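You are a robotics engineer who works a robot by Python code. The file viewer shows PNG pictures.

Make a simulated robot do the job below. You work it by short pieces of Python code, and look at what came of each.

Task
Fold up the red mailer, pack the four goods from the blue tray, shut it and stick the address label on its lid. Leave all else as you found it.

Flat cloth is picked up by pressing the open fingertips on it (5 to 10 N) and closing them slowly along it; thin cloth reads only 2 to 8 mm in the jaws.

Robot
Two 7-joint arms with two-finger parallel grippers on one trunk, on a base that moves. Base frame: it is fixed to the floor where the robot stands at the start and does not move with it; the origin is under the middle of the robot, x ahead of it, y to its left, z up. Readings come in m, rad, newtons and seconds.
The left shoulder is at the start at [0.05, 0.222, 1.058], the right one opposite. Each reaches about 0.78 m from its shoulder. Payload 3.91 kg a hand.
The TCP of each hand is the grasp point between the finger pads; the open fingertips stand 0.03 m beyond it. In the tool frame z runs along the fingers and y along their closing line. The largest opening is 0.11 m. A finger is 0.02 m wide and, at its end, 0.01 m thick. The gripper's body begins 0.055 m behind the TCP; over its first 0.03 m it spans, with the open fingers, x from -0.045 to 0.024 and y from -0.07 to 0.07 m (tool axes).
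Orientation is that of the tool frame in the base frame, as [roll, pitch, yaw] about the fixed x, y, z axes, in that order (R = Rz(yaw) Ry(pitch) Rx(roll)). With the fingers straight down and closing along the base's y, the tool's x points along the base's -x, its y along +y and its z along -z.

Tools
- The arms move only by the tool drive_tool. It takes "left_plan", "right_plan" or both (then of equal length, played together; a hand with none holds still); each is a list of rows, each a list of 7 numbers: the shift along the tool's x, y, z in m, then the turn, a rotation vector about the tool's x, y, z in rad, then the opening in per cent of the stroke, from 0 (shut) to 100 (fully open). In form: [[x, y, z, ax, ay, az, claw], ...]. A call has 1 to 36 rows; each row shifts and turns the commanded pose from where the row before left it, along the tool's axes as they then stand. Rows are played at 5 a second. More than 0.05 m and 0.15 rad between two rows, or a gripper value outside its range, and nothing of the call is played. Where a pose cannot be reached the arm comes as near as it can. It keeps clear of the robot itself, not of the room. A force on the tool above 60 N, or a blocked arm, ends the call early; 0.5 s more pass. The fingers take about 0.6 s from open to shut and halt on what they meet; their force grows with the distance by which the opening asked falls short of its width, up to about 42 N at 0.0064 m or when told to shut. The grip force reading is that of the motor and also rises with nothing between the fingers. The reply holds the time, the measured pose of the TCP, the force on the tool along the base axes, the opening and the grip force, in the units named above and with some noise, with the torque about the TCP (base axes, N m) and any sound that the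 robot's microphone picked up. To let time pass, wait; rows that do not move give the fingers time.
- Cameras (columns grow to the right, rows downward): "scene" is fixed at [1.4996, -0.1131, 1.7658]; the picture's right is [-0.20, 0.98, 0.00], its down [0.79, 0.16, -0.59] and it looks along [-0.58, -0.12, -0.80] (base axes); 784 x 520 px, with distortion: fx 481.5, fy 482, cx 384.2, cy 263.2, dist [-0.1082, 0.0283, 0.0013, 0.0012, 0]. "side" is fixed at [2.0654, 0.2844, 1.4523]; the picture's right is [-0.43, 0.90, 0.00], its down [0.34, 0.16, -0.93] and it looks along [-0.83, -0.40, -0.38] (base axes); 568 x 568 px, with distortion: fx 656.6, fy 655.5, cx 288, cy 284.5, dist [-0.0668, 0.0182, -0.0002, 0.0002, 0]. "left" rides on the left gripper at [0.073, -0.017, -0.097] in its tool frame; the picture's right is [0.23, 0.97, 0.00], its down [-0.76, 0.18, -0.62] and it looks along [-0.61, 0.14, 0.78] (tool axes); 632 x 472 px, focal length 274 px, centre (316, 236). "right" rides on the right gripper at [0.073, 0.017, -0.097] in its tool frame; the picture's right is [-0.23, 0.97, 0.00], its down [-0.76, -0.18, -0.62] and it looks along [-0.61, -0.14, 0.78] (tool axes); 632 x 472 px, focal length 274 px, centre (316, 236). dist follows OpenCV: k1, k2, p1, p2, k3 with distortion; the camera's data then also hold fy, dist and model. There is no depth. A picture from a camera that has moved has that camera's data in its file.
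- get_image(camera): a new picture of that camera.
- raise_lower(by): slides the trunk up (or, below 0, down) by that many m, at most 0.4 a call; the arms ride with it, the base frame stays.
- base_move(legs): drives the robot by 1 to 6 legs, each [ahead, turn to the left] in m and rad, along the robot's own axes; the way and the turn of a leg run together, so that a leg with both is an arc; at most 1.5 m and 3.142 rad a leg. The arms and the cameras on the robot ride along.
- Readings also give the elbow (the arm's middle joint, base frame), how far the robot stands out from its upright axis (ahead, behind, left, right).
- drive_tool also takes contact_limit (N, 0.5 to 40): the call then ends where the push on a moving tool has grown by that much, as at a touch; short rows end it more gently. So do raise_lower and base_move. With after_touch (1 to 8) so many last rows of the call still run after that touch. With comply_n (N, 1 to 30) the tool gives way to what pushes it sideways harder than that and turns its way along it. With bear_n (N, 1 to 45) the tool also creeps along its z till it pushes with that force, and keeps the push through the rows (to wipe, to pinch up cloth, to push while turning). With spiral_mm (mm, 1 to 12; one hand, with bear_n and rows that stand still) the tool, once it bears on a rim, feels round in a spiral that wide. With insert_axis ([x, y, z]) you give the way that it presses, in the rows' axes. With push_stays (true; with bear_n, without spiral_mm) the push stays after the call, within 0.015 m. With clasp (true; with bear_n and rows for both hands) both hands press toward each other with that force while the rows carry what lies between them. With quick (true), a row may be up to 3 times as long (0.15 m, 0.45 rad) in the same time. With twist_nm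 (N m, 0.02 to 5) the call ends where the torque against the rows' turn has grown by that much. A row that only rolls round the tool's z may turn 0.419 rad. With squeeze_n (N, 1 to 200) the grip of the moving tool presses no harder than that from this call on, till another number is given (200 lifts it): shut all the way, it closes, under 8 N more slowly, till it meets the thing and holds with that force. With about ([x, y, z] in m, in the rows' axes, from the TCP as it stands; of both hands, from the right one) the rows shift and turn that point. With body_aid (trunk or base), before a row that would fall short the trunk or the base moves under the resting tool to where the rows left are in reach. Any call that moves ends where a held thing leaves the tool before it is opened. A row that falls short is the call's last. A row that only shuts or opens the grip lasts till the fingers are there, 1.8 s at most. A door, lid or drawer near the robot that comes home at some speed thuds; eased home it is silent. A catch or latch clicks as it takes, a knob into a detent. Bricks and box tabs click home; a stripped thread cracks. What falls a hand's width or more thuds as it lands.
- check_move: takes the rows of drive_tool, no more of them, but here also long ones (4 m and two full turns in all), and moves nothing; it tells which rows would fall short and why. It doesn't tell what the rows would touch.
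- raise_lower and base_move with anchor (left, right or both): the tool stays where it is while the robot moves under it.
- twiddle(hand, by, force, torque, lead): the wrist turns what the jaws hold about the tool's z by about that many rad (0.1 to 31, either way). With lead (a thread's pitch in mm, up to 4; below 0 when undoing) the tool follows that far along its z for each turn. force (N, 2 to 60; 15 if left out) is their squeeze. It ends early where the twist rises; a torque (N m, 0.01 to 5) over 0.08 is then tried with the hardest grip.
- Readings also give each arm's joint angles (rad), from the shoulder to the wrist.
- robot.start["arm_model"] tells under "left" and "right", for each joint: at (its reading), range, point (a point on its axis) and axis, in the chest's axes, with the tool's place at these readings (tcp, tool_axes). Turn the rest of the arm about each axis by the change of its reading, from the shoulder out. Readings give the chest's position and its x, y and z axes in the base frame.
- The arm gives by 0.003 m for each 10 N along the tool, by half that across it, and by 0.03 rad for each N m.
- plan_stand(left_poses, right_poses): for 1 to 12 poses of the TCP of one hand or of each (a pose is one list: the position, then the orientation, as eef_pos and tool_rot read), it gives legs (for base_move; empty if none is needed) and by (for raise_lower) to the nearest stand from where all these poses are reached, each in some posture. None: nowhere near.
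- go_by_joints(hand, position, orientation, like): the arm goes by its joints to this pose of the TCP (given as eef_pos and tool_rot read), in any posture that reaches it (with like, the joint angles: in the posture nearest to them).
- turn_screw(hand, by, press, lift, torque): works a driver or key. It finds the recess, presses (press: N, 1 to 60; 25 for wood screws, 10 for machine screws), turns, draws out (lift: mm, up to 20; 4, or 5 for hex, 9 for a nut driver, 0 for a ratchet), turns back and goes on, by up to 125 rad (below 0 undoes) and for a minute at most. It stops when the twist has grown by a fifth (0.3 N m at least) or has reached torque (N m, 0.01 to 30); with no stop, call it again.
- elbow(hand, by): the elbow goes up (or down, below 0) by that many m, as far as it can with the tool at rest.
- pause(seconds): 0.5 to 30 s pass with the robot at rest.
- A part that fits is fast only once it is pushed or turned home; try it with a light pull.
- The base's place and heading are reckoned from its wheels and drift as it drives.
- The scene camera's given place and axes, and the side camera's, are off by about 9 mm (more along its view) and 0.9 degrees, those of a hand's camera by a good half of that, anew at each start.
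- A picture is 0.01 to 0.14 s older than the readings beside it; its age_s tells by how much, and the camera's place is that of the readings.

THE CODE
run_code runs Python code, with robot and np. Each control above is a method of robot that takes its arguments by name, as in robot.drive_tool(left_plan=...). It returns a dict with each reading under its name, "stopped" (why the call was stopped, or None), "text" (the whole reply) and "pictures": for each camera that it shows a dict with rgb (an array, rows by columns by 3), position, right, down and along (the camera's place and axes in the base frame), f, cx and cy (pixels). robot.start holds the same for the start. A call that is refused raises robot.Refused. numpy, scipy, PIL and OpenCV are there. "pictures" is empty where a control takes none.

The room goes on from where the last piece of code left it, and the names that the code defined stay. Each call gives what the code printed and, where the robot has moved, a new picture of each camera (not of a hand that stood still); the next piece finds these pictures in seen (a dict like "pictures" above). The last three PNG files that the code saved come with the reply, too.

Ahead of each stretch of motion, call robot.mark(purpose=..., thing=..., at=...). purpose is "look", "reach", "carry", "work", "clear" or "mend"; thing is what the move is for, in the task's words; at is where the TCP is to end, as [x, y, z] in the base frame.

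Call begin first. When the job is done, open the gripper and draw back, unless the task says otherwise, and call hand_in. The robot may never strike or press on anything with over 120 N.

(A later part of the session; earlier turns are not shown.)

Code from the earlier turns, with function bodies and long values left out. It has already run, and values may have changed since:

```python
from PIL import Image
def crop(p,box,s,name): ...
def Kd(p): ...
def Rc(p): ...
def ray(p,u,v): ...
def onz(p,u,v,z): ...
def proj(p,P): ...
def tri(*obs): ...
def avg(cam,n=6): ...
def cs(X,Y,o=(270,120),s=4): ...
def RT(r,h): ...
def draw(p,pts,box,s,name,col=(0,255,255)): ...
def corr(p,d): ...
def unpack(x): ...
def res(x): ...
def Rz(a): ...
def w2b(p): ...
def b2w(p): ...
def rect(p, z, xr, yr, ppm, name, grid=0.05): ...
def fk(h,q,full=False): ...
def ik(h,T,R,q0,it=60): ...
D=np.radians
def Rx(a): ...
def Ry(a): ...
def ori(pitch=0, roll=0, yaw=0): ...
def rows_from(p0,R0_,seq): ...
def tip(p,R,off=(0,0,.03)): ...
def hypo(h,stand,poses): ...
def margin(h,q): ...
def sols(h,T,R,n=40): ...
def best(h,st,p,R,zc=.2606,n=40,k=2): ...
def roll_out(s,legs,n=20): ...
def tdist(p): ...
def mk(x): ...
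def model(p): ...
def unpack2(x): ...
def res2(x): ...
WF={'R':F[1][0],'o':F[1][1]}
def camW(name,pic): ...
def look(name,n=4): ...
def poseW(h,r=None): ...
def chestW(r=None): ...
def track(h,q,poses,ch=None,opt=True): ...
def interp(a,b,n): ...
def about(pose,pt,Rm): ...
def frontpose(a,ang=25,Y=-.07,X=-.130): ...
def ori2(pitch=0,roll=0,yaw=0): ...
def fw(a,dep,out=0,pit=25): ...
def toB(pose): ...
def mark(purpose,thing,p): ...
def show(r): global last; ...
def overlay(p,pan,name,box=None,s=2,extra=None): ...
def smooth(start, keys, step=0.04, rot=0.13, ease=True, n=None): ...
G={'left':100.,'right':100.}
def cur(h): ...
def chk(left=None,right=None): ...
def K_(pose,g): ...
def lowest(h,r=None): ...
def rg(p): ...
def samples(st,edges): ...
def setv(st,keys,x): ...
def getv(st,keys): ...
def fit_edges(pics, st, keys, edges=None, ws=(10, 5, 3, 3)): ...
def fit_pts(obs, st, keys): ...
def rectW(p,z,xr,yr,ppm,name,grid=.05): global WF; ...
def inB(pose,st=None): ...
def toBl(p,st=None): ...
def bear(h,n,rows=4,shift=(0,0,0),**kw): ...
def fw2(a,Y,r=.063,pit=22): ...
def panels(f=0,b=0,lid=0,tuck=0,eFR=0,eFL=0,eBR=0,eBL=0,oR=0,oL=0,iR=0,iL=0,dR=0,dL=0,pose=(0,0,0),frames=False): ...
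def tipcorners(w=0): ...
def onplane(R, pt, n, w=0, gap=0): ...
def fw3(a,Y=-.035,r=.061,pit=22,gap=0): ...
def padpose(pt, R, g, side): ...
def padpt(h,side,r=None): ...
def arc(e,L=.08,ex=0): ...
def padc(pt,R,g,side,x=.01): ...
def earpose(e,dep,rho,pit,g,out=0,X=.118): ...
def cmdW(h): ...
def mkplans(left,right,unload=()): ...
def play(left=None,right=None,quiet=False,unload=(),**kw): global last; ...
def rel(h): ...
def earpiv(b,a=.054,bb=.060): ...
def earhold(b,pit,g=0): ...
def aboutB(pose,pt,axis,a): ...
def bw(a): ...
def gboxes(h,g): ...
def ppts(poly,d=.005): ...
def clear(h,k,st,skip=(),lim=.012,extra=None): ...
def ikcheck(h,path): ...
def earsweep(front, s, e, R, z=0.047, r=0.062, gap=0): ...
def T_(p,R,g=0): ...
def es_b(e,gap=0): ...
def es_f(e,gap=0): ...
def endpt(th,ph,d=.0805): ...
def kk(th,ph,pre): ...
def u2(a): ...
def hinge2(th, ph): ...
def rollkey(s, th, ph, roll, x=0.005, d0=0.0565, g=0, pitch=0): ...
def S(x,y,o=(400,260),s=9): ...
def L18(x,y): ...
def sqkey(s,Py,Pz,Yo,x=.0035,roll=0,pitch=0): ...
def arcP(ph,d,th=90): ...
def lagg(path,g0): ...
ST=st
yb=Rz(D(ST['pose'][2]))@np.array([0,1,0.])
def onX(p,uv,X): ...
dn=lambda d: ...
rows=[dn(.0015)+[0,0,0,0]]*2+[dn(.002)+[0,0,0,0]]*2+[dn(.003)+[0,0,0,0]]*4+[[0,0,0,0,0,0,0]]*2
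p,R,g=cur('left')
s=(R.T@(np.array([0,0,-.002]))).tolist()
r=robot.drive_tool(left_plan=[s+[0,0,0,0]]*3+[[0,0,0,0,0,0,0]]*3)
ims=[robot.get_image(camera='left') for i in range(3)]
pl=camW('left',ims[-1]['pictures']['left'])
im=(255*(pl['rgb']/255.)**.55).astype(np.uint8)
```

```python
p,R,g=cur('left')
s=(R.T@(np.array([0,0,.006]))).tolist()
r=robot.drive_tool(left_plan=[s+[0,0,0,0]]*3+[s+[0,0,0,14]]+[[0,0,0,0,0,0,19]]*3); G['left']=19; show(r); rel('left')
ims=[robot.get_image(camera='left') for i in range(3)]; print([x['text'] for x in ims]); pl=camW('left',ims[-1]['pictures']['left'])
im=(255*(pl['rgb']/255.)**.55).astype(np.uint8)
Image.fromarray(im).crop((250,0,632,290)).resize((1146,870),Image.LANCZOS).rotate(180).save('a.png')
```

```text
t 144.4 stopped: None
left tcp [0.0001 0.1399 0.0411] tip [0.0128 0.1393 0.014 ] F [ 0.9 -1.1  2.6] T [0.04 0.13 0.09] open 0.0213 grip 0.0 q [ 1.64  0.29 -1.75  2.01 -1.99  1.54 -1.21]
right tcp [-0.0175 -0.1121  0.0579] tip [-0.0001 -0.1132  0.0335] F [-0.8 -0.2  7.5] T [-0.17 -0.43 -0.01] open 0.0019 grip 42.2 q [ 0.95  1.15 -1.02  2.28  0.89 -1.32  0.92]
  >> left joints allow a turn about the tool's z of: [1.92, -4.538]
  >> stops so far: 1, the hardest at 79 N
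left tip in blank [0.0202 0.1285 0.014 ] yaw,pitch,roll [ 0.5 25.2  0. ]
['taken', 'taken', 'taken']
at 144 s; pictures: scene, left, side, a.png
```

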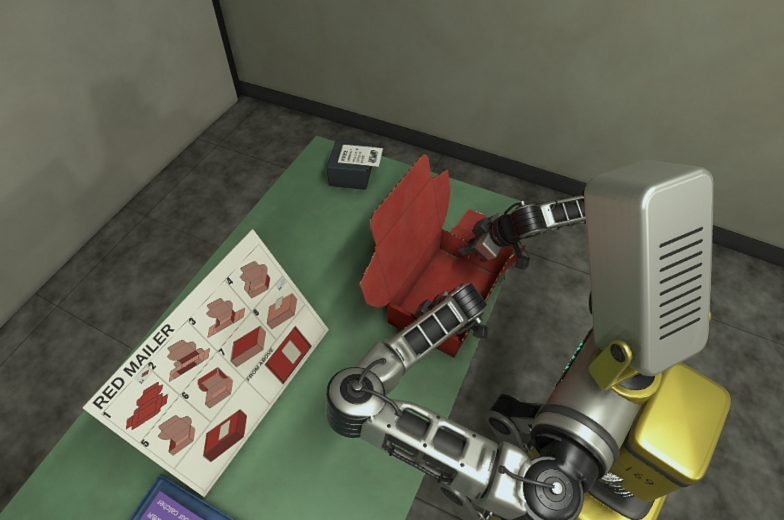

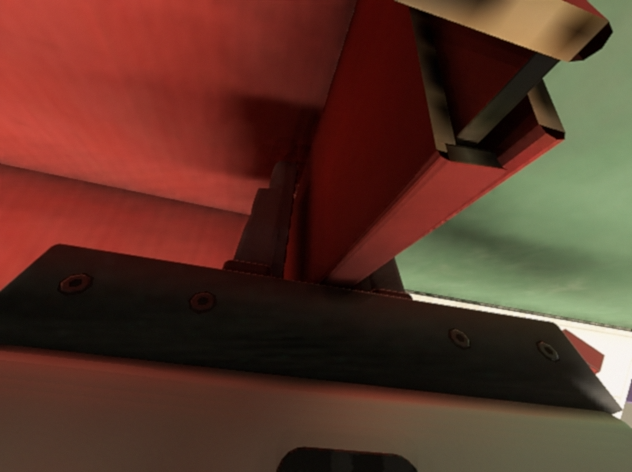

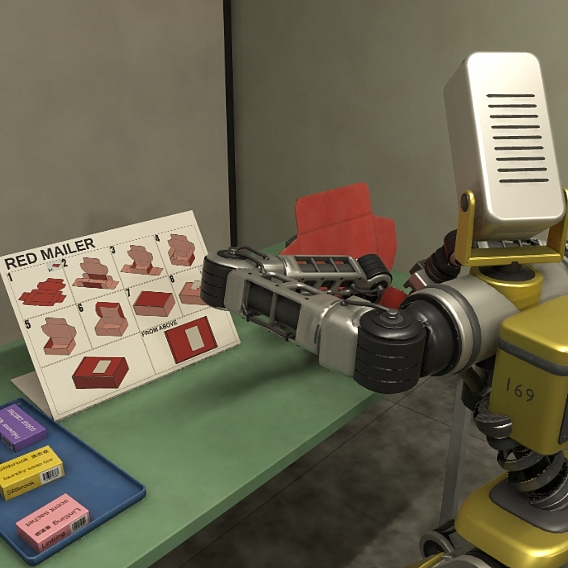

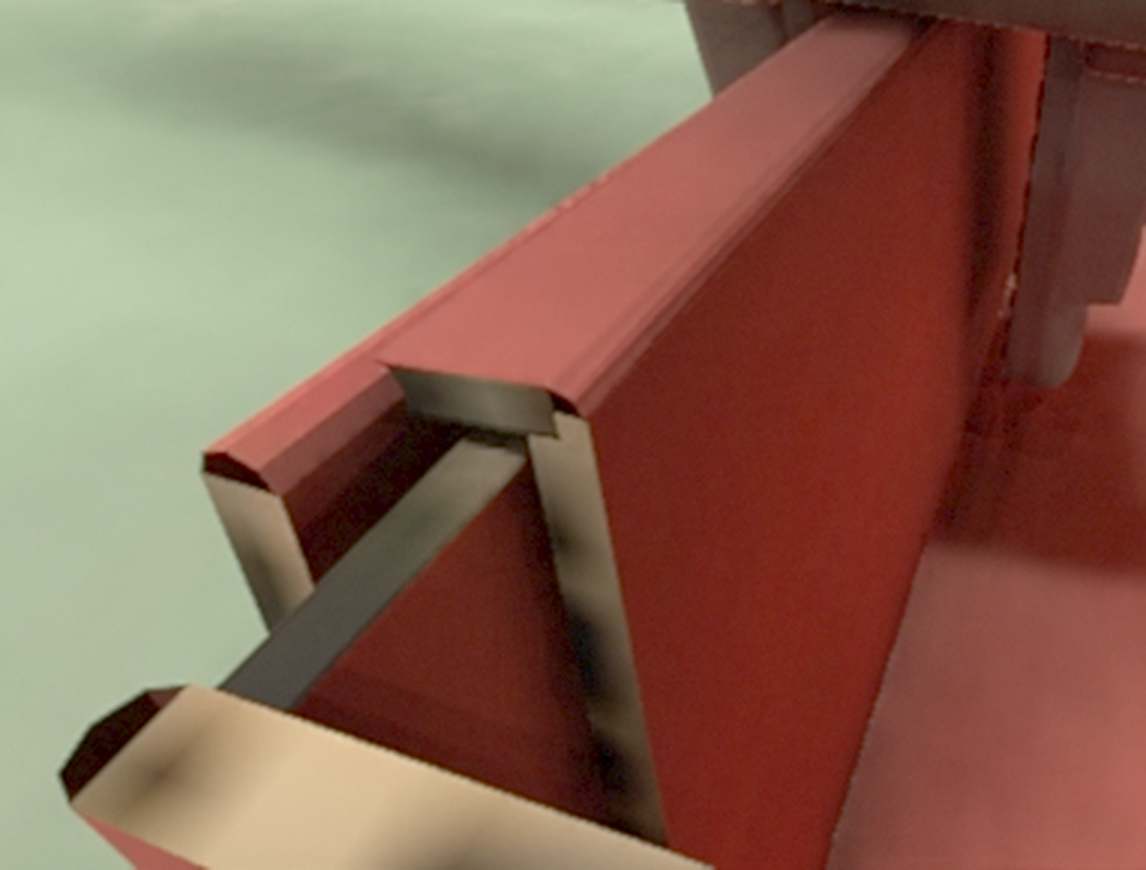

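```python
psc=look('scene',6)
st=fit_edges([psc],ST,['x','y','yaw'],{'oR':[0,2],'iR':[0,1,2]})
overlay(psc,panels(**ST),'a.png',box=(350,150,540,380),s=4.5)
print(chestW())
```

```text
fit {'x': -8.66, 'y': 10.42, 'yaw': -5.27} n [12] med 0.05
(array([-0.392 ,  0.2102,  0.2475]), array([[ 0.9755,  0.2199, -0.0007],
       [-0.2199,  0.9755,  0.0003],
       [ 0.0008, -0.0002,  1.    ]]))
at 144 s; pictures: a.png
```

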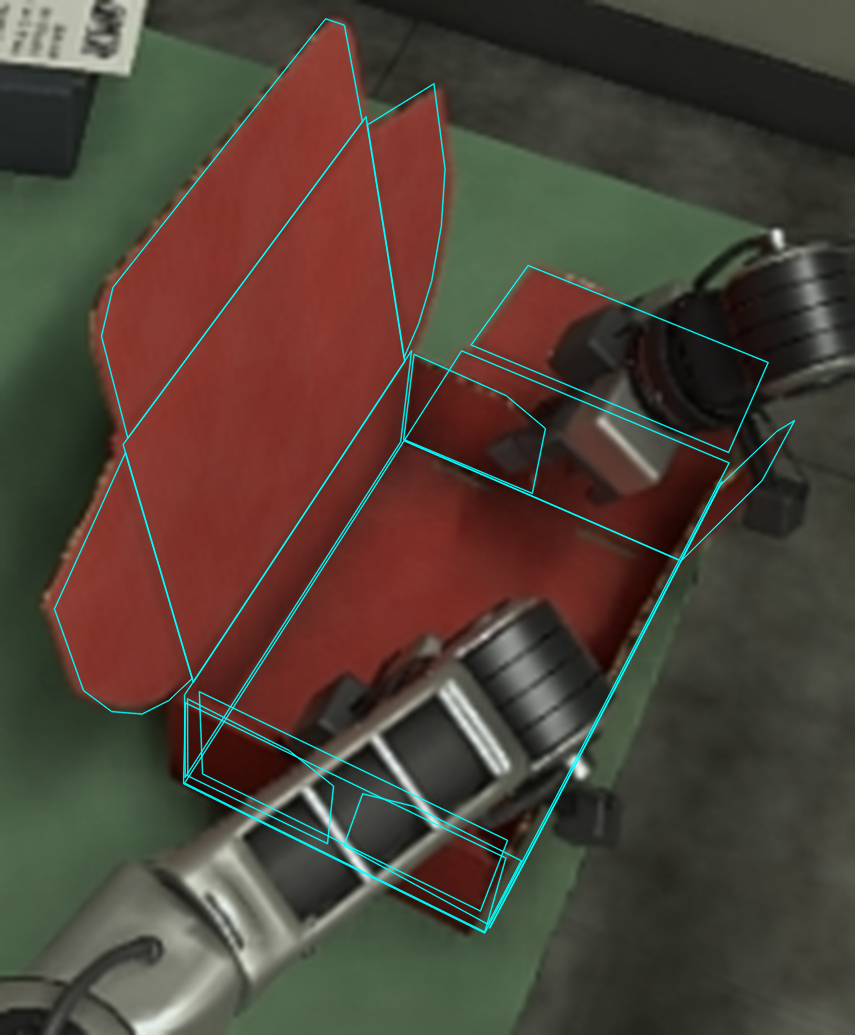

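```python
pr=look('right'); pl=look('left')
def S2(x,y): return S(x,y,(350,150),4.5)
def R16(x,y): return ((x+.5)/1.6-.5,(y+.5)/1.6-.5)
crop(pr,(0,0,632,472),1.6,'b.png')
obs=[(psc,'oL',3,S2(172,776)),(psc,'oL',0,S2(468,932)),(psc,'oL',2,S2(168,702)),(psc,'iR',2,S2(529,264)),(psc,'base',3,S2(402,438)),(psc,'front',(1,2),S2(655,600)),(psc,'front',(1,2),S2(520,832)),
 (pl,'base',(2,3),(0,163)),(pl,'base',(2,3),(245,213)),(psc,'dL',5,S2(43,603)),(psc,'dR',5,S2(438,86))]
st=fit_pts(obs,ST,['x','y','yaw','f','lid'])
overlay(psc,panels(**st),'a.png',box=(350,150,540,380),s=4.5); overlay(pr,panels(**st),'b.png',s=1.6); overlay(pl,panels(**st),'c.png',s=1.6)
keep=ST; ST=st; rel('left'); rel('right')
```

```text
fit {'x': -9.7, 'y': 14.2, 'yaw': -4.5, 'f': 84.4, 'lid': -10.4} [-0.6  0.3 -0.4  0.   0.6 -1.2 -0.   0.6 -0.5  0.3 -0.6  0.5 -0.3 -0.3
  0.1 -0.2  0.1 -0.5]
left tip in blank [0.0126 0.1264 0.014 ] yaw,pitch,roll [ 1.7 25.2  0. ]
right tip in blank [ 0.0195 -0.1263  0.0335] yaw,pitch,roll [ 0.5 35.4  0.2]
at 144 s; pictures: a.png, b.png, c.png
```

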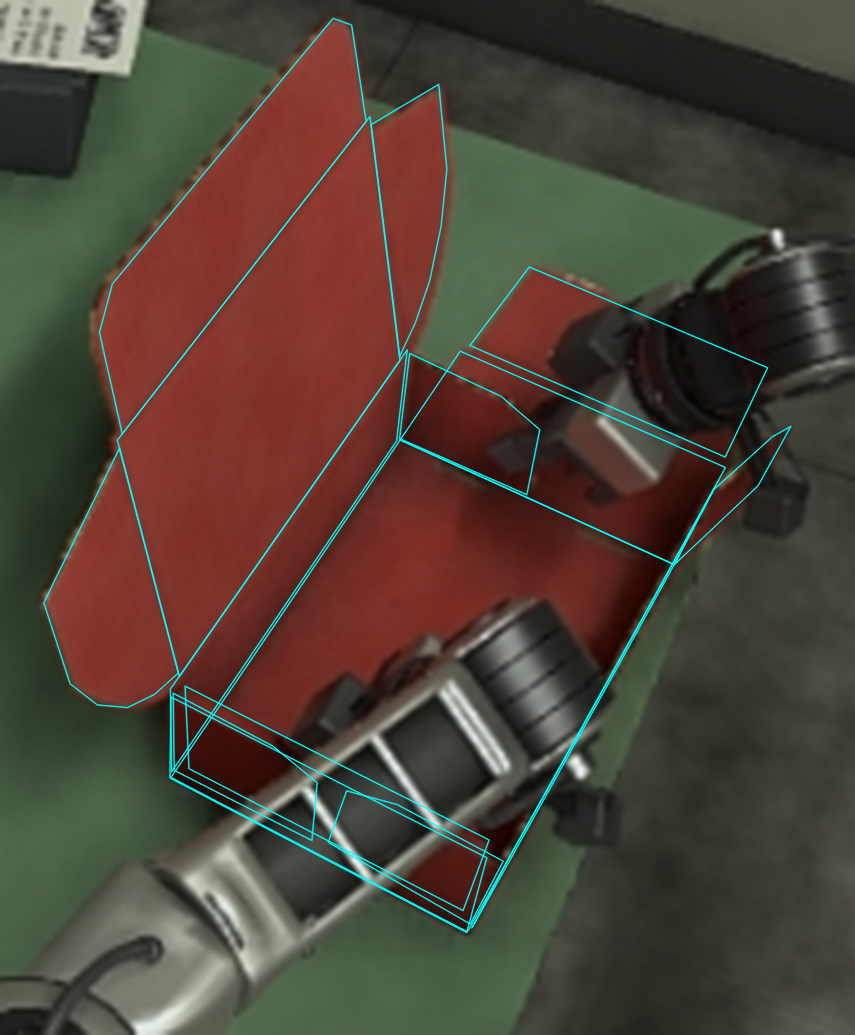

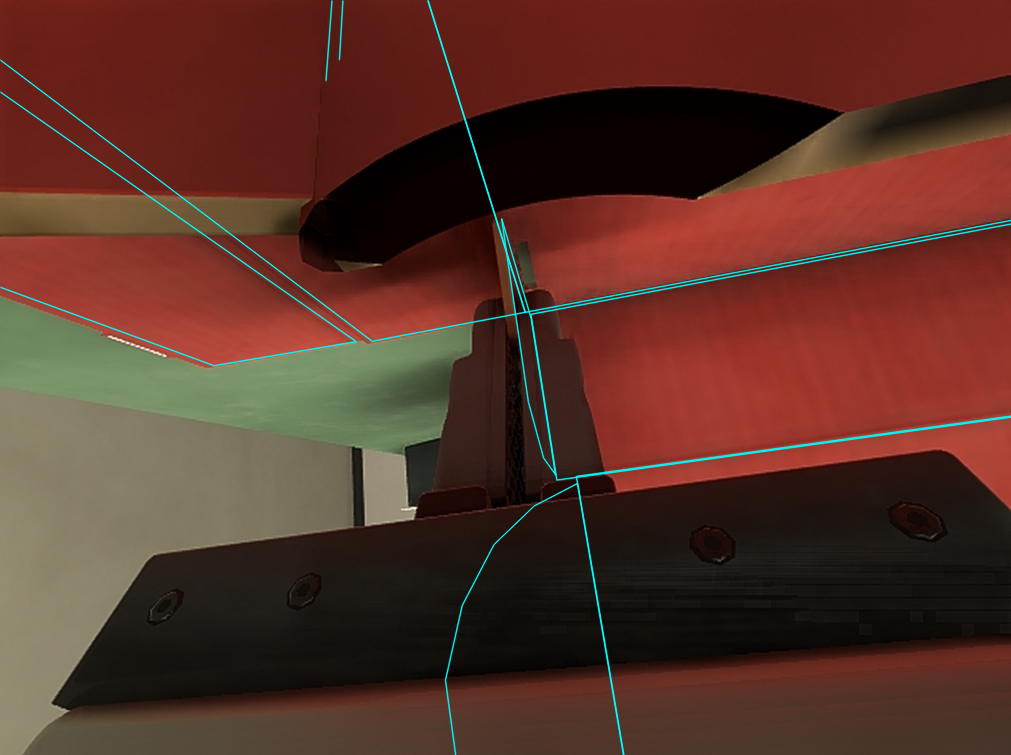

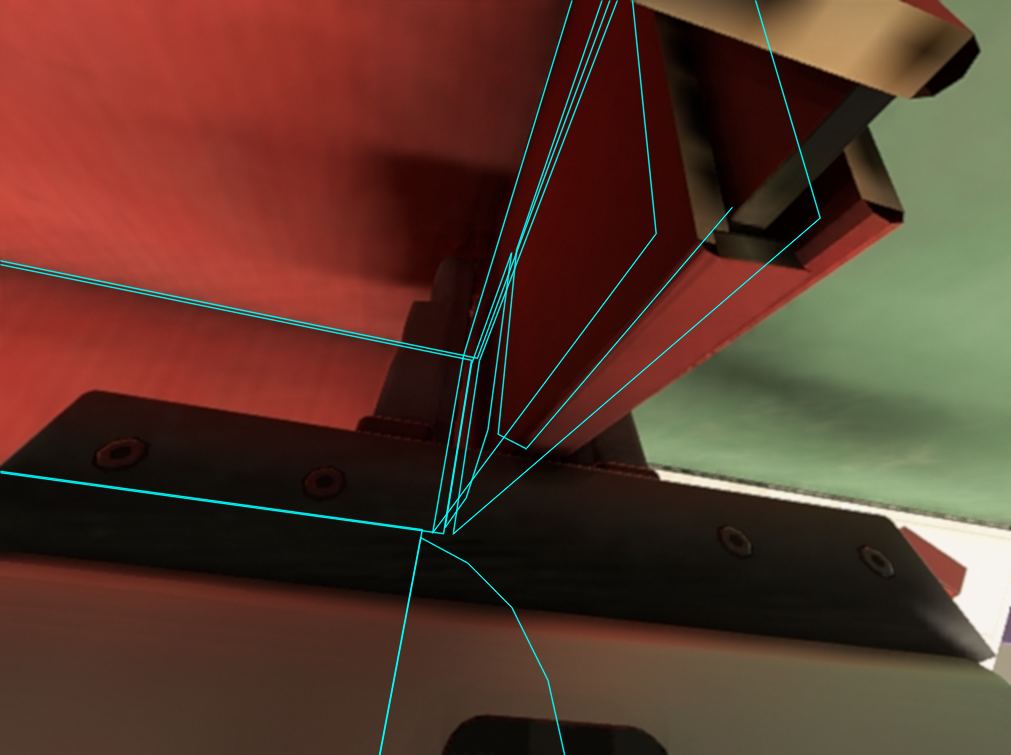

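```python
ST.update(f=86.5,b=89,eFR=-14)
def backR(e,pit,g=38,r=.06,z=.04,gap=0):
    R=ori(pit,0,0); a=D(e); u=np.array([-np.sin(a),-np.cos(a),0]); n=np.array([np.cos(a),-np.sin(a),0])
    c=np.array([.0845,-.1245,z])+r*u+(.0022+gap)*n
    return K_(inB(padc(c,R,g,-1,x=-.01)),g)
def frontR(e,gap=0,pit=3):
    k=earsweep(True,-1,e,ori(pit,0),.048,.062,gap=gap); return (k[0]+Rz(D(ST['pose'][2]))@np.array([-.0028,0,0]),k[1],0)
kb=[backR(92,32,30,.062,.041,gap=.002),backR(110,24),backR(130,20),backR(148,18),backR(160,18)]
kr=[backR(140,17),backR(118,15),backR(98,13,gap=.001),T_((-.012,-.135,.055),ori(10,0),30),T_((-.055,-.165,.088),ori(6,0),10),T_((-.105,-.183,.092),ori(3,0),0)]
kf0=frontR(-14,.007)
print(toBl(kf0[0]+kf0[1][:,2]*.03))
pb=smooth(cur('right'),kb,step=.016); pr_=smooth(pb[-1],kr+[(kf0[0]+[0,0,.03],kf0[1],0),kf0],step=.03)
print(len(pb),len(pr_)); ikcheck('right',pb+pr_)
for k,e in zip(kb,(92,110,130,148,160)): print(e,clear('right',k,{**ST,'eBR':e},lim=.008))
for k in pr_: print(np.round(toBl(k[0]+k[1][:,2]*.03),3),round(k[2]),clear('right',k,{**ST,'eBR':97},lim=.006))
```

```text
[-0.1223 -0.1795  0.048 ]
8 11
right ik err 0.0002 min margins [1.29 1.14 1.1  0.2  1.17 0.31 1.97] at [15 18 18 18 16 16  8]
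92 [('eBR', 'tip-', 2), ('eBR', 'f-', 2)]
110 [('eBR', 'tip-', 0), ('eBR', 'f-', 3)]
130 [('eBR', 'tip-', 1), ('eBR', 'f-', 5)]
148 [('eBR', 'tip-', 1), ('eBR', 'f-', 6)]
160 [('eBR', 'tip-', 1), ('eBR', 'f-', 7)]
[ 0.04  -0.055  0.037] 38 []
[ 0.021 -0.076  0.037] 38 [('eBR', 'f-', 2)]
[ 0.013 -0.103  0.038] 37 [('eBR', 'tip-', 4), ('eBR', 'f-', 5)]
[-0.002 -0.125  0.048] 33 []
[-0.02  -0.142  0.062] 26 []
[-0.039 -0.156  0.08 ] 17 []
[-0.061 -0.168  0.089] 9 []
[-0.089 -0.18   0.092] 3 []
[-0.116 -0.182  0.087] 0 []
[-0.122 -0.18   0.064] 0 [('eFR', 'tip-', 6)]
[-0.122 -0.18   0.048] 0 []
at 144 s; pictures: none, as the robot has not moved
```

```python
kL=T_((.0126,.1258,.0085),ori(25,0,0),0)
mark('work','hold the mailer by its left wall',kL[0])
c=cmdW('left')
r=play(left=smooth((c[0],c[1],G['left']),[kL],n=3)+[kL],unload=('left',),squeeze_n=36); rel('left')
FL=WF['R'].T@np.array(r['left_wrist_force'])
pr_=smooth(pb[-1],kr[:-1]+[T_((-.113,-.183,.092),ori(3,0),0),(kf0[0]+[0,0,.025],kf0[1],0),kf0],step=.03)
if r['left_opening']<.012 and not r['stopped']:
    c=cmdW('right'); pb=smooth((c[0],c[1],0),kb,step=.016); pb=[(k[0],k[1],max(k[2],25)) for k in pb]
    mark('work','right back ear of the mailer',pb[-1][0])
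    r=play(right=pb,unload=('right',)); rel('right')
    pr=look('right',2); overlay(pr,panels(**{**ST,'eBR':160}),'a.png',s=1.6)
```

```text
t 145.4 stopped: None
left tcp [0.     0.1393 0.0425] tip [0.0127 0.1383 0.0154] F [ 1.9 -0.3 11.4] T [-0.07  0.14 -0.07] open 0.0086 grip 36.2 q [ 1.64  0.29 -1.75  2.01 -2.    1.53 -1.24]
right tcp [-0.0175 -0.112   0.0579] tip [-0.0002 -0.1131  0.0335] F [-1.2  0.3  8.7] T [-0.18 -0.38  0.01] open 0.0019 grip 42.0 q [ 0.95  1.15 -1.02  2.28  0.89 -1.32  0.92]
  >> left joints allow a turn about the tool's z of: [1.92, -4.538]
  >> stops so far: 1, the hardest at 79 N
left tip in blank [0.0126 0.1255 0.0154] yaw,pitch,roll [-0.1 25.  -0. ]
t 147.4 stopped: None
left tcp [-0.0001  0.1393  0.0425] tip [0.0126 0.1384 0.0154] F [ 0.5 -0.8 13.2] T [-0.05  0.14 -0.06] open 0.0085 grip 36.1 q [ 1.63  0.29 -1.77  2.01 -2.02  1.52 -1.23]
right tcp [ 0.0285 -0.0346  0.0615] tip [ 0.0375 -0.0356  0.0329] F [ 0.4 -1.   1.2] T [-0.04  0.02 -0.01] open 0.0425 grip 0.1 q [ 1.15  0.69 -1.09  1.94  1.07 -1.7   0.94]
  >> right joints allow a turn about the tool's z of: [2.269, -4.014]
  >> stops so far: 1, the hardest at 79 N
right tip in blank [ 0.0509 -0.046   0.0329] yaw,pitch,roll [-0.1 17.5 -0.5]
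at 147 s; pictures: scene, right, left, side, a.png
```

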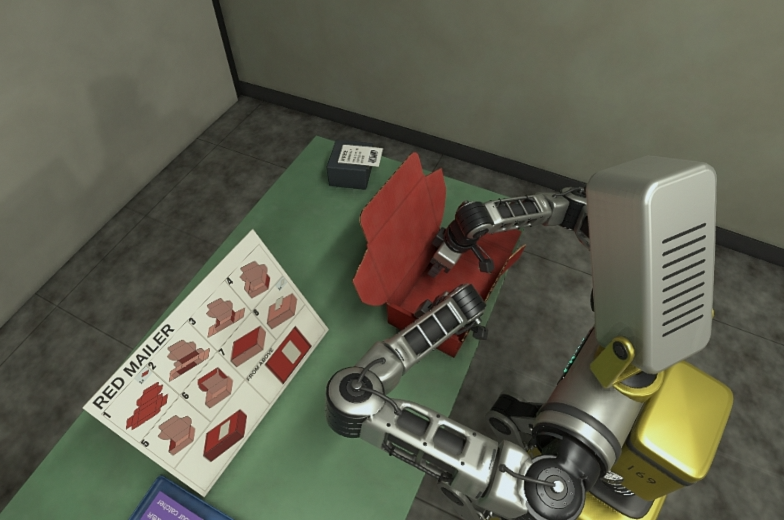

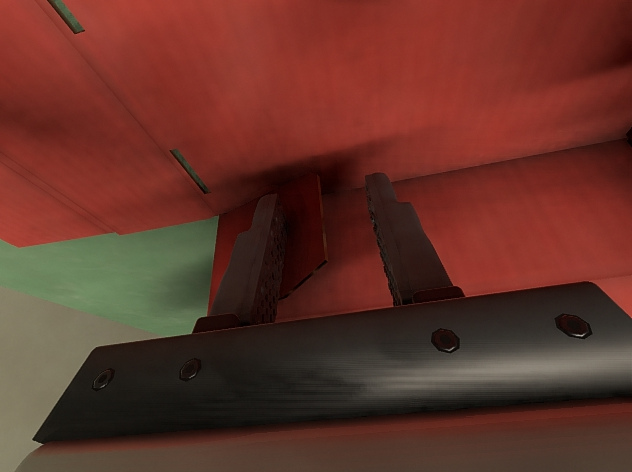

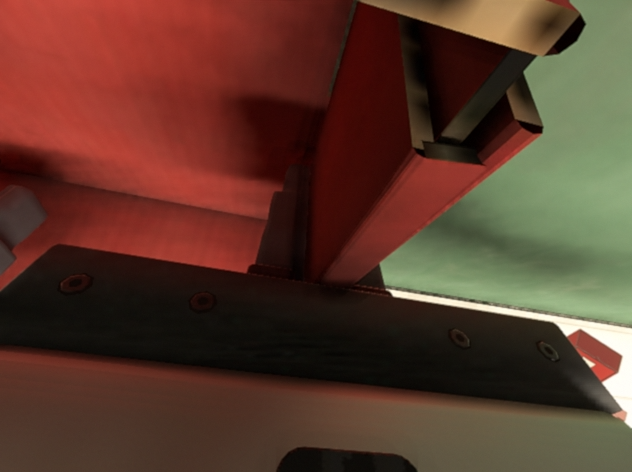

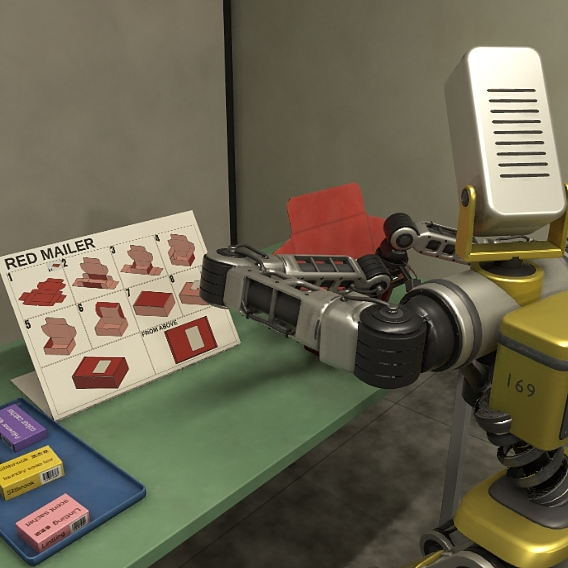

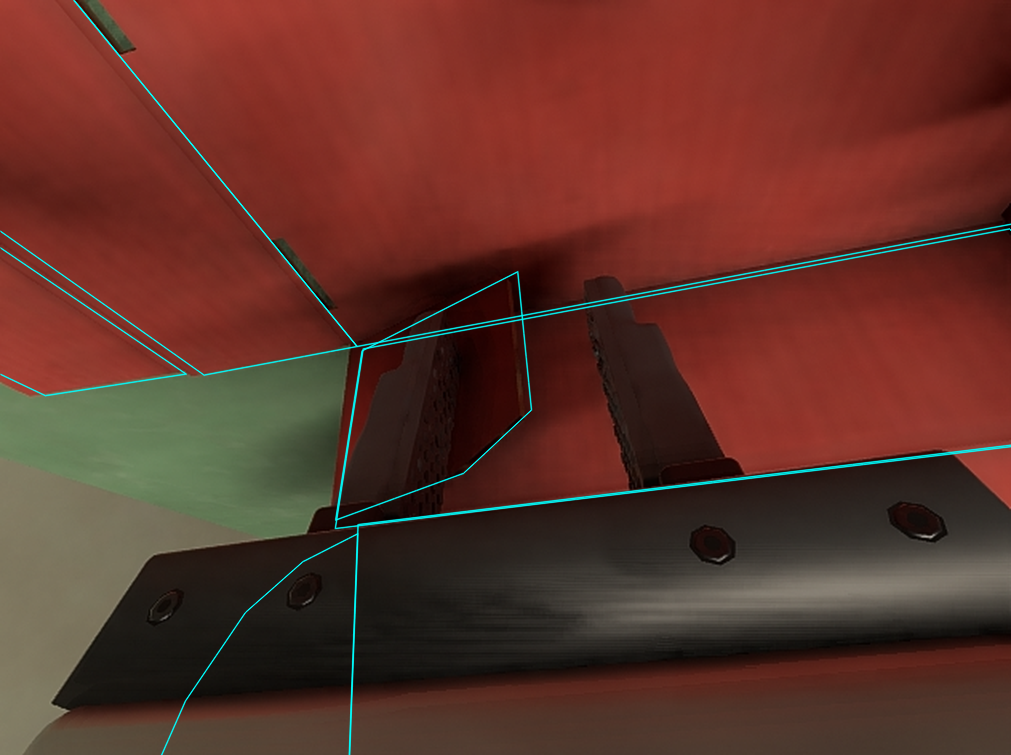

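```python
pr_=smooth(cur('right'),kr[:-1]+[T_((-.113,-.183,.092),ori(3,0),0),(kf0[0]+[0,0,.025],kf0[1],0),kf0],step=.028)
mark('reach','right front ear of the mailer',pr_[-1][0])
r=play(right=pr_); rel('right')
pr=look('right',3); psc=look('scene',4); ST['eBR']=95
overlay(pr,panels(**ST),'a.png',s=1.6); overlay(psc,panels(**ST),'b.png',box=(350,140,550,380),s=4.5)
```

```text
t 150.9 stopped: None
left tcp [-0.0012  0.1398  0.0412] tip [0.0114 0.1387 0.014 ] F [-4.5  1.6 12. ] T [ 0.06 -0.04 -0.02] open 0.0085 grip 36.3 q [ 1.63  0.29 -1.77  2.01 -2.02  1.52 -1.23]
right tcp [-0.145  -0.1585  0.0753] tip [-0.1433 -0.1584  0.0454] F [-0.2  0.  -0.1] T [-0.    0.04 -0.02] open 0.0 grip 32.3 q [ 0.97  1.4  -0.88  2.3   1.53 -1.66  0.71]
  >> right joints allow a turn about the tool's z of: [2.269, -3.665]
  >> stops so far: 1, the hardest at 79 N
right tip in blank [-0.1197 -0.1825  0.0454] yaw,pitch,roll [0.4 3.2 0.4]
at 151 s; pictures: scene, right, side, a.png, b.png
```

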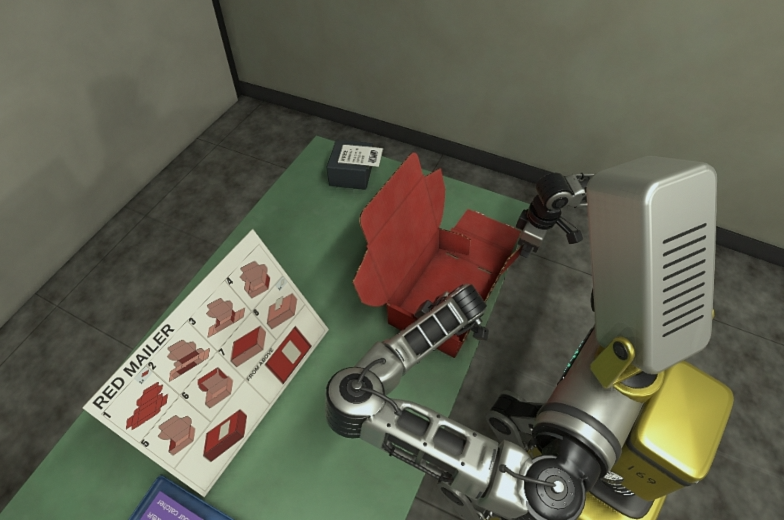

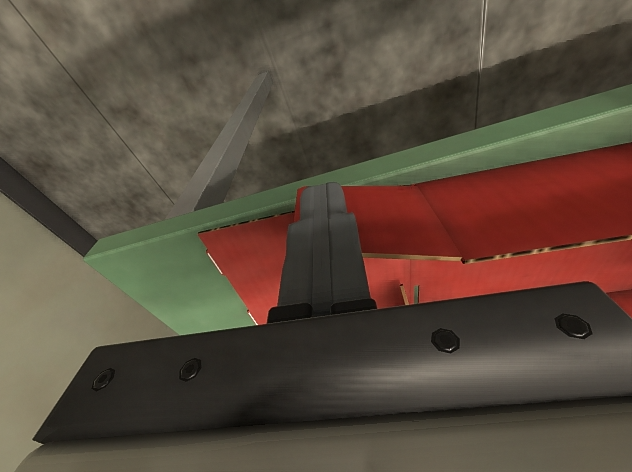

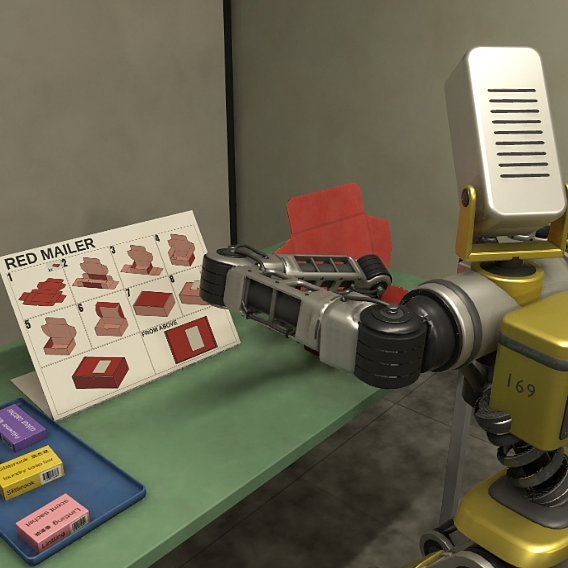

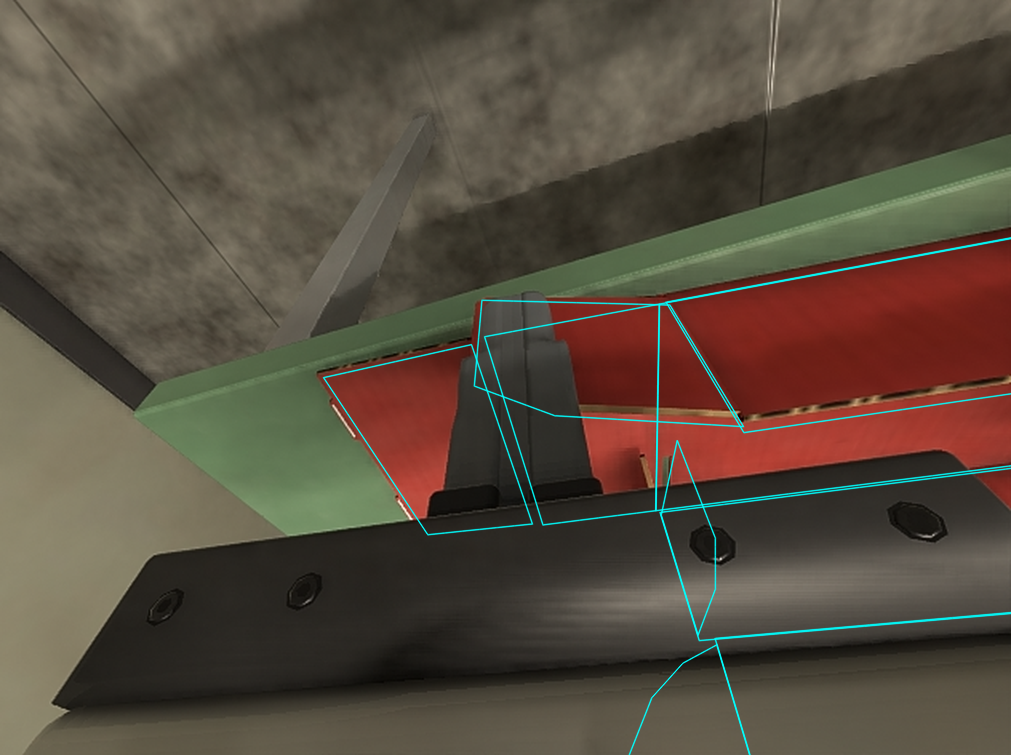

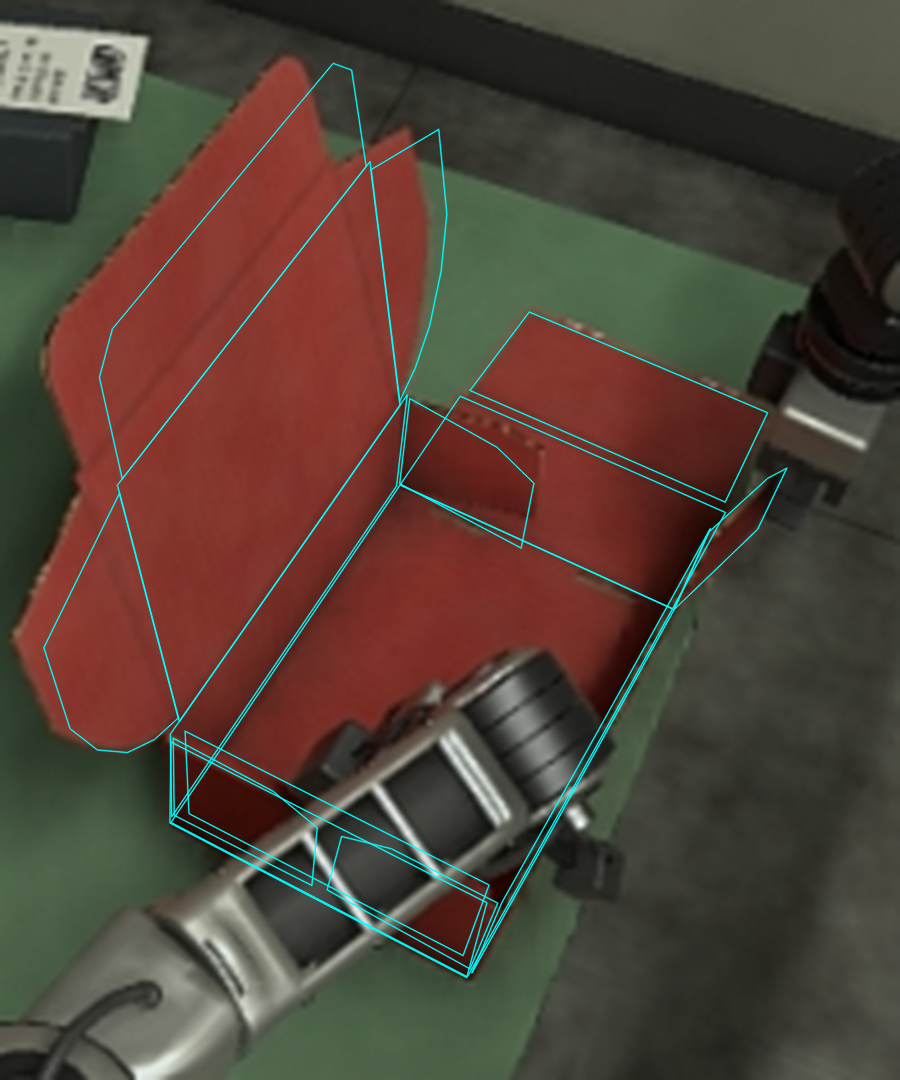

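```python
def S3(x,y): return S(x,y,(350,140),4.5)
obs=[(pr,'front',0,R16(664,297)),(pr,'front',(0,3),R16(1000,232)),(pr,'front',1,R16(745,418)),(pr,'front',(1,2),R16(1000,380)),(pr,'iR',1,R16(318,373)),(pr,'eFR',1,R16(478,298)),(pr,'eFR',(3,4),R16(590,410)),(pr,'eBR',1,R16(643,452)),
     (psc,'oL',3,S3(170,822)),(psc,'oL',0,S3(468,977)),(psc,'iR',2,S3(528,311)),(psc,'base',3,S3(400,484)),(psc,'eBR',2,S3(545,450)),(psc,'dL',5,S3(12,635)),(psc,'dR',5,S3(410,128)),(psc,'back',1,S3(404,398))]
ST=fit_pts(obs,ST,['x','y','yaw','f','lid','eFR','eBR','b'])
def frontR(e,gap=0,pit=3):
    k=earsweep(True,-1,e,ori(pit,0),.048,.062,gap=gap); return (k[0]+Rz(D(ST['pose'][2]))@np.array([-.048*np.cos(D(ST['f'])),0,0]),k[1],0)
ks=[frontR(e) for e in(-10,10,35,60,85,110,135,152,165)]
pf=smooth(cur('right'),ks,step=.02); print(len(pf)); ikcheck('right',pf)
for k,e in zip(ks,(-10,10,35,60,85,110,135,152,165)): print(e,np.round(toBl(k[0]+k[1][:,2]*.03),3),clear('right',k,{**ST,'eFR':e},lim=.008))
```

```text
fit {'x': -12.4, 'y': 13.8, 'yaw': -4.6, 'f': 84.4, 'lid': -12.2, 'eFR': -12.1, 'eBR': 81.3, 'b': 84.9} [ 0.3 -0.4 -0.6 -0.7  0.5 -0.4  0.7 -0.1  0.4  0.6  1.5 -0.  -0.2  1.
  0.4  0.7  0.4  1.3  0.4  1.   0.4  0.2 -0.   0.  -0.1  0.1 -1.2 -0.3
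 -1.4]
11
right ik err 0.0002 min margins [1.36 1.2  1.   0.25 1.3  0.31 1.91] at [10  0 10  0 10  2 10]
-10 [-0.113 -0.183  0.048] [('eFR', 'tip+', 1), ('eFR', 'tip-', -1), ('eFR', 'f+', 1), ('eFR', 'f-', 0)]
10 [-0.091 -0.188  0.048] [('eFR', 'tip+', 0), ('eFR', 'tip-', 1), ('eFR', 'f+', -2), ('eFR', 'f-', 1)]
35 [-0.067 -0.185  0.048] [('eFR', 'tip+', 1), ('eFR', 'tip-', 7), ('eFR', 'f+', -2), ('eFR', 'f-', 6)]
60 [-0.044 -0.172  0.048] [('eFR', 'tip+', 3), ('eFR', 'f+', -2)]
85 [-0.028 -0.147  0.048] [('eFR', 'tip+', 4), ('eFR', 'f+', -2)]
110 [-0.024 -0.121  0.048] [('eFR', 'tip+', 4), ('eFR', 'f+', -1)]
135 [-0.031 -0.095  0.048] [('eFR', 'tip+', 3), ('eFR', 'f+', 0)]
152 [-0.043 -0.078  0.048] [('eFR', 'tip+', 3), ('eFR', 'tip-', 7), ('eFR', 'f+', 1)]
165 [-0.057 -0.069  0.048] [('eFR', 'tip+', 2), ('eFR', 'tip-', 5), ('eFR', 'f+', 2), ('eFR', 'f-', 5)]
at 151 s; pictures: none, as the robot has not moved
```

```python
mark('work','right front ear of the mailer',pf[-1][0])
back=smooth(pf[-1],[frontR(e) for e in(150,130,110,92)]+[frontR(78)],step=.016)
r=play(right=pf+back); rel('right')
pr=look('right',3); psc=look('scene',4); ST['eFR']=90
overlay(pr,panels(**ST),'a.png',s=1.6); overlay(psc,panels(**ST),'b.png',box=(400,190,550,330),s=7)
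```

```text
t 155.2 stopped: None
left tcp [0.     0.1397 0.0419] tip [0.0127 0.1387 0.0148] F [-2.3  1.  13.5] T [ 0.01 -0.01  0.09] open 0.0085 grip 36.4 q [ 1.62  0.29 -1.77  2.01 -2.02  1.52 -1.23]
right tcp [-0.0593 -0.1391  0.0798] tip [-0.0578 -0.1391  0.0499] F [ 0.2  0.1 -0.5] T [ 0.03 -0.    0.  ] open 0.0 grip 32.5 q [ 1.22  1.08 -1.1   2.02  1.46 -1.75  0.74]
  >> right joints allow a turn about the tool's z of: [2.269, -3.665]
  >> stops so far: 1, the hardest at 79 N
right tip in blank [-0.0331 -0.1561  0.0499] yaw,pitch,roll [-0.1  2.9  0.2]
at 155 s; pictures: scene, right, side, a.png, b.png
```

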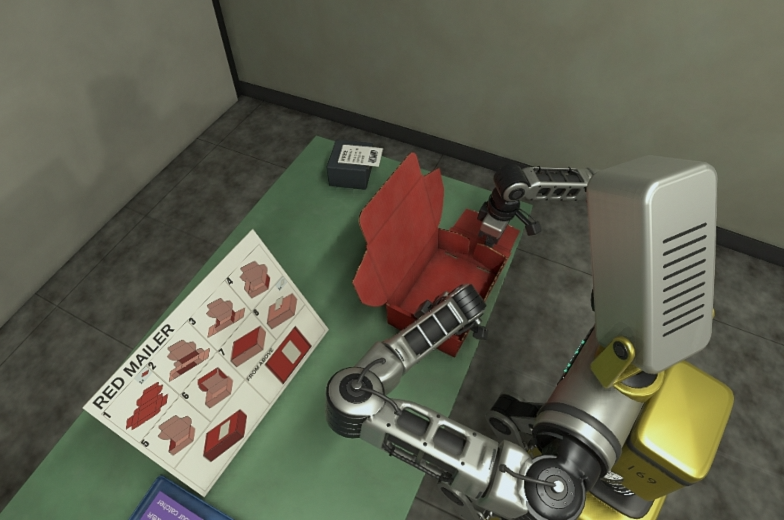

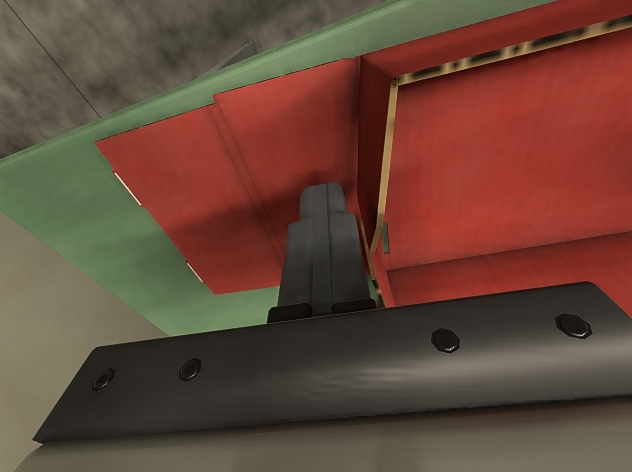

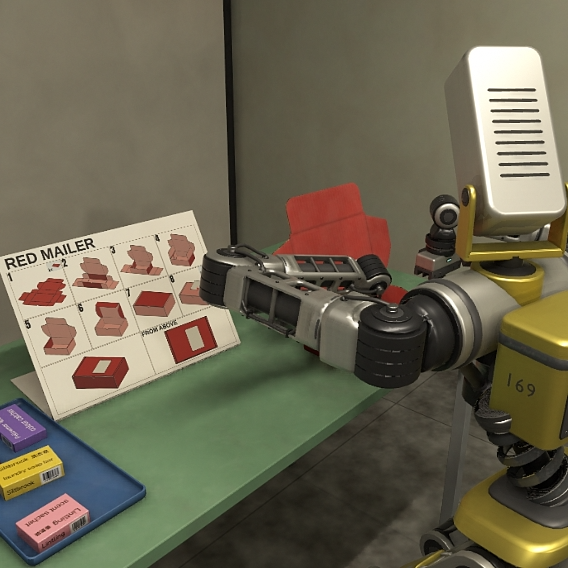

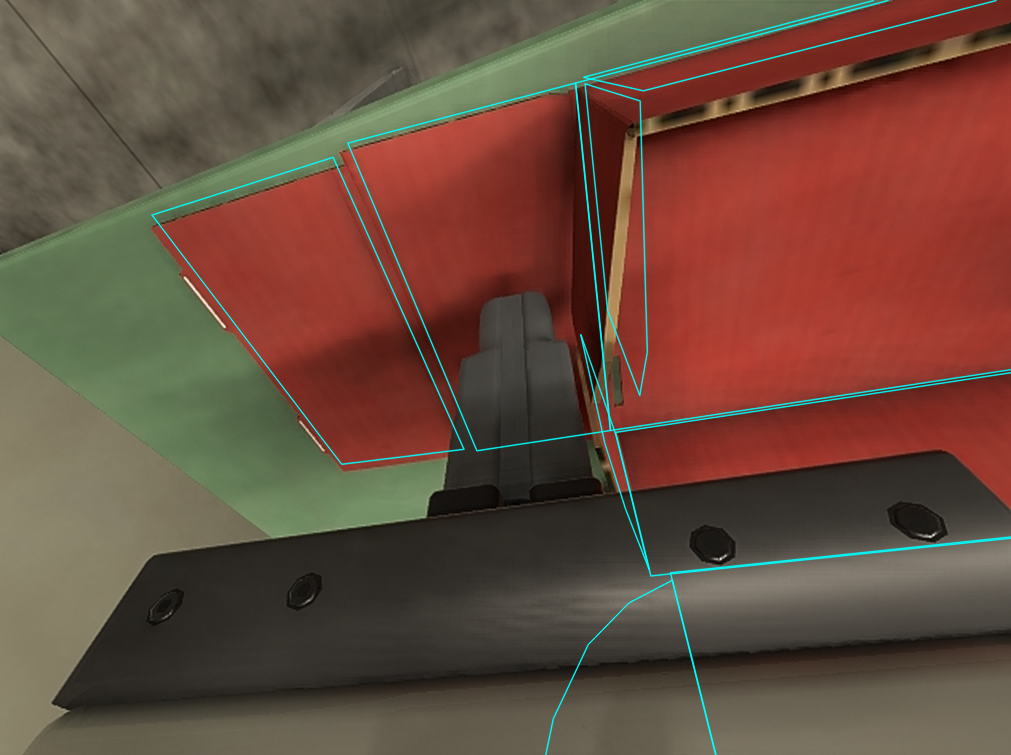

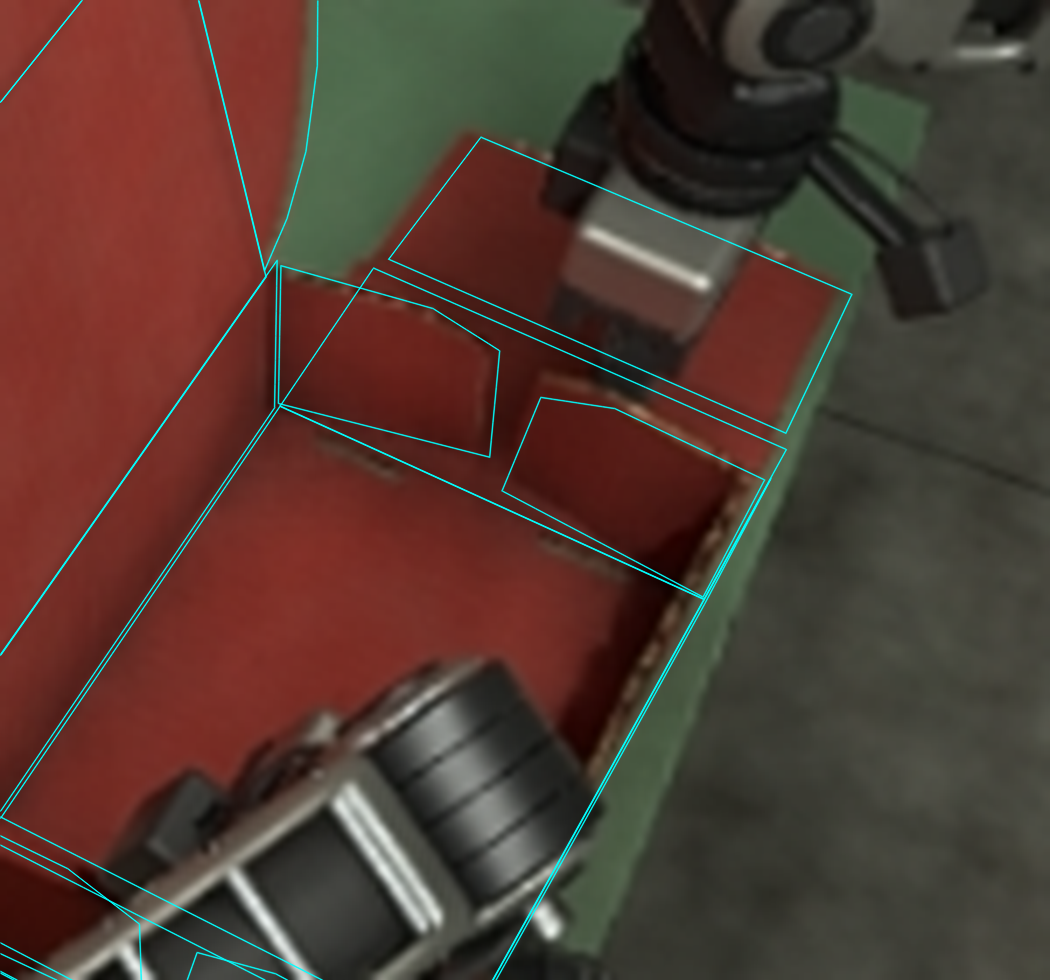

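```python
def S4(x,y): return S(x,y,(400,190),7)
obs=[(pr,'front',0,R16(580,86)),(pr,'front',1,R16(634,131)),(pr,'front',(1,2),R16(1000,33)),(pr,'iR',1,R16(152,229)),(pr,'iR',2,R16(343,470)),(pr,'oR',1,R16(341,153)),(pr,'eFR',(3,4),R16(610,330)),(pr,'base',(2,3),R16(1000,372)),(pr,'base',(2,3),R16(640,428)),
     (psc,'iR',2,S4(467,128)),(psc,'iR',1,S4(840,287)),(psc,'eFR',2,S4(543,374)),(psc,'back',1,S4(270,262)),(psc,'eBR',2,S4(490,350)),(psc,'oL',3,S3(170,822)),(psc,'oL',0,S3(468,977))]
ST=fit_pts(obs,ST,['x','y','yaw','f','eFR','eBR','b'])
RvR=ori(0,2.5,0)
ks=[K_(inB(padpose((-.02,-.21,.042),RvR,25,-1)),25),K_(inB(padpose((0,-.285,.024),RvR,65,-1)),65),K_(inB(padpose((0,-.298,.007),RvR,70,-1)),70)]
path=smooth(cur('right'),ks,step=.035); print(len(path)); ikcheck('right',path)
for k in path: print(np.round(toBl(k[0]+k[1][:,2]*.03),3),round(k[2]),clear('right',k,ST,lim=.006))
mark('reach','right side flap of the mailer',path[-1][0])
r=play(right=path); rel('right'); print(padpt('right',-1))
pr=look('right',3); psc=look('scene',4)
overlay(pr,panels(**ST),'a.png',s=1.6); overlay(psc,panels(**ST),'b.png',box=(400,190,550,330),s=7)
```

```text
fit {'x': -11.4, 'y': 12.7, 'yaw': -4.0, 'f': 86.9, 'eFR': 81.0, 'eBR': 83.4, 'b': 84.6} [-1.2  0.5 -0.5 -0.5 -1.3  1.7 -2.4  0.3 -1.5  3.4  0.1 -0.1 -0.2 -0.
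  0.7  0.6  0.6 -0.   0.2 -0.3  0.  -0.8  0.2  0.1  1.1  0.3  1.1 -0.3]
5
right ik err 0.0002 min margins [1.59 1.42 1.19 0.56 1.32 0.31 2.32] at [3 4 4 0 1 0 0]
[-0.03  -0.169  0.048] 8 []
[-0.02  -0.197  0.043] 25 []
[-0.007 -0.227  0.035] 47 []
[ 0.    -0.252  0.023] 66 []
[-0.    -0.26   0.009] 70 []
t 156.7 stopped: None
left tcp [0.     0.1397 0.0419] tip [0.0127 0.1387 0.0148] F [-1.8  1.6 13.2] T [-0.03 -0.06  0.13] open 0.0085 grip 36.3 q [ 1.62  0.29 -1.77  2.01 -2.02  1.52 -1.22]
right tcp [-0.0294 -0.247   0.0391] tip [-0.0293 -0.2458  0.0092] F [ 0.1  0.  -0.9] T [ 0.04 -0.01  0.02] open 0.077 grip 0.0 q [ 1.17  1.12 -1.13  1.62  1.44 -1.65  0.31]
  >> right joints allow a turn about the tool's z of: [2.618, -3.316]
  >> stops so far: 1, the hardest at 79 N
right tip in blank [ 0.0003 -0.259   0.0092] yaw,pitch,roll [-0.1  0.1  2.3]
[ 0.0002 -0.2975  0.0076]
at 157 s; pictures: scene, right, side, a.png, b.png
```

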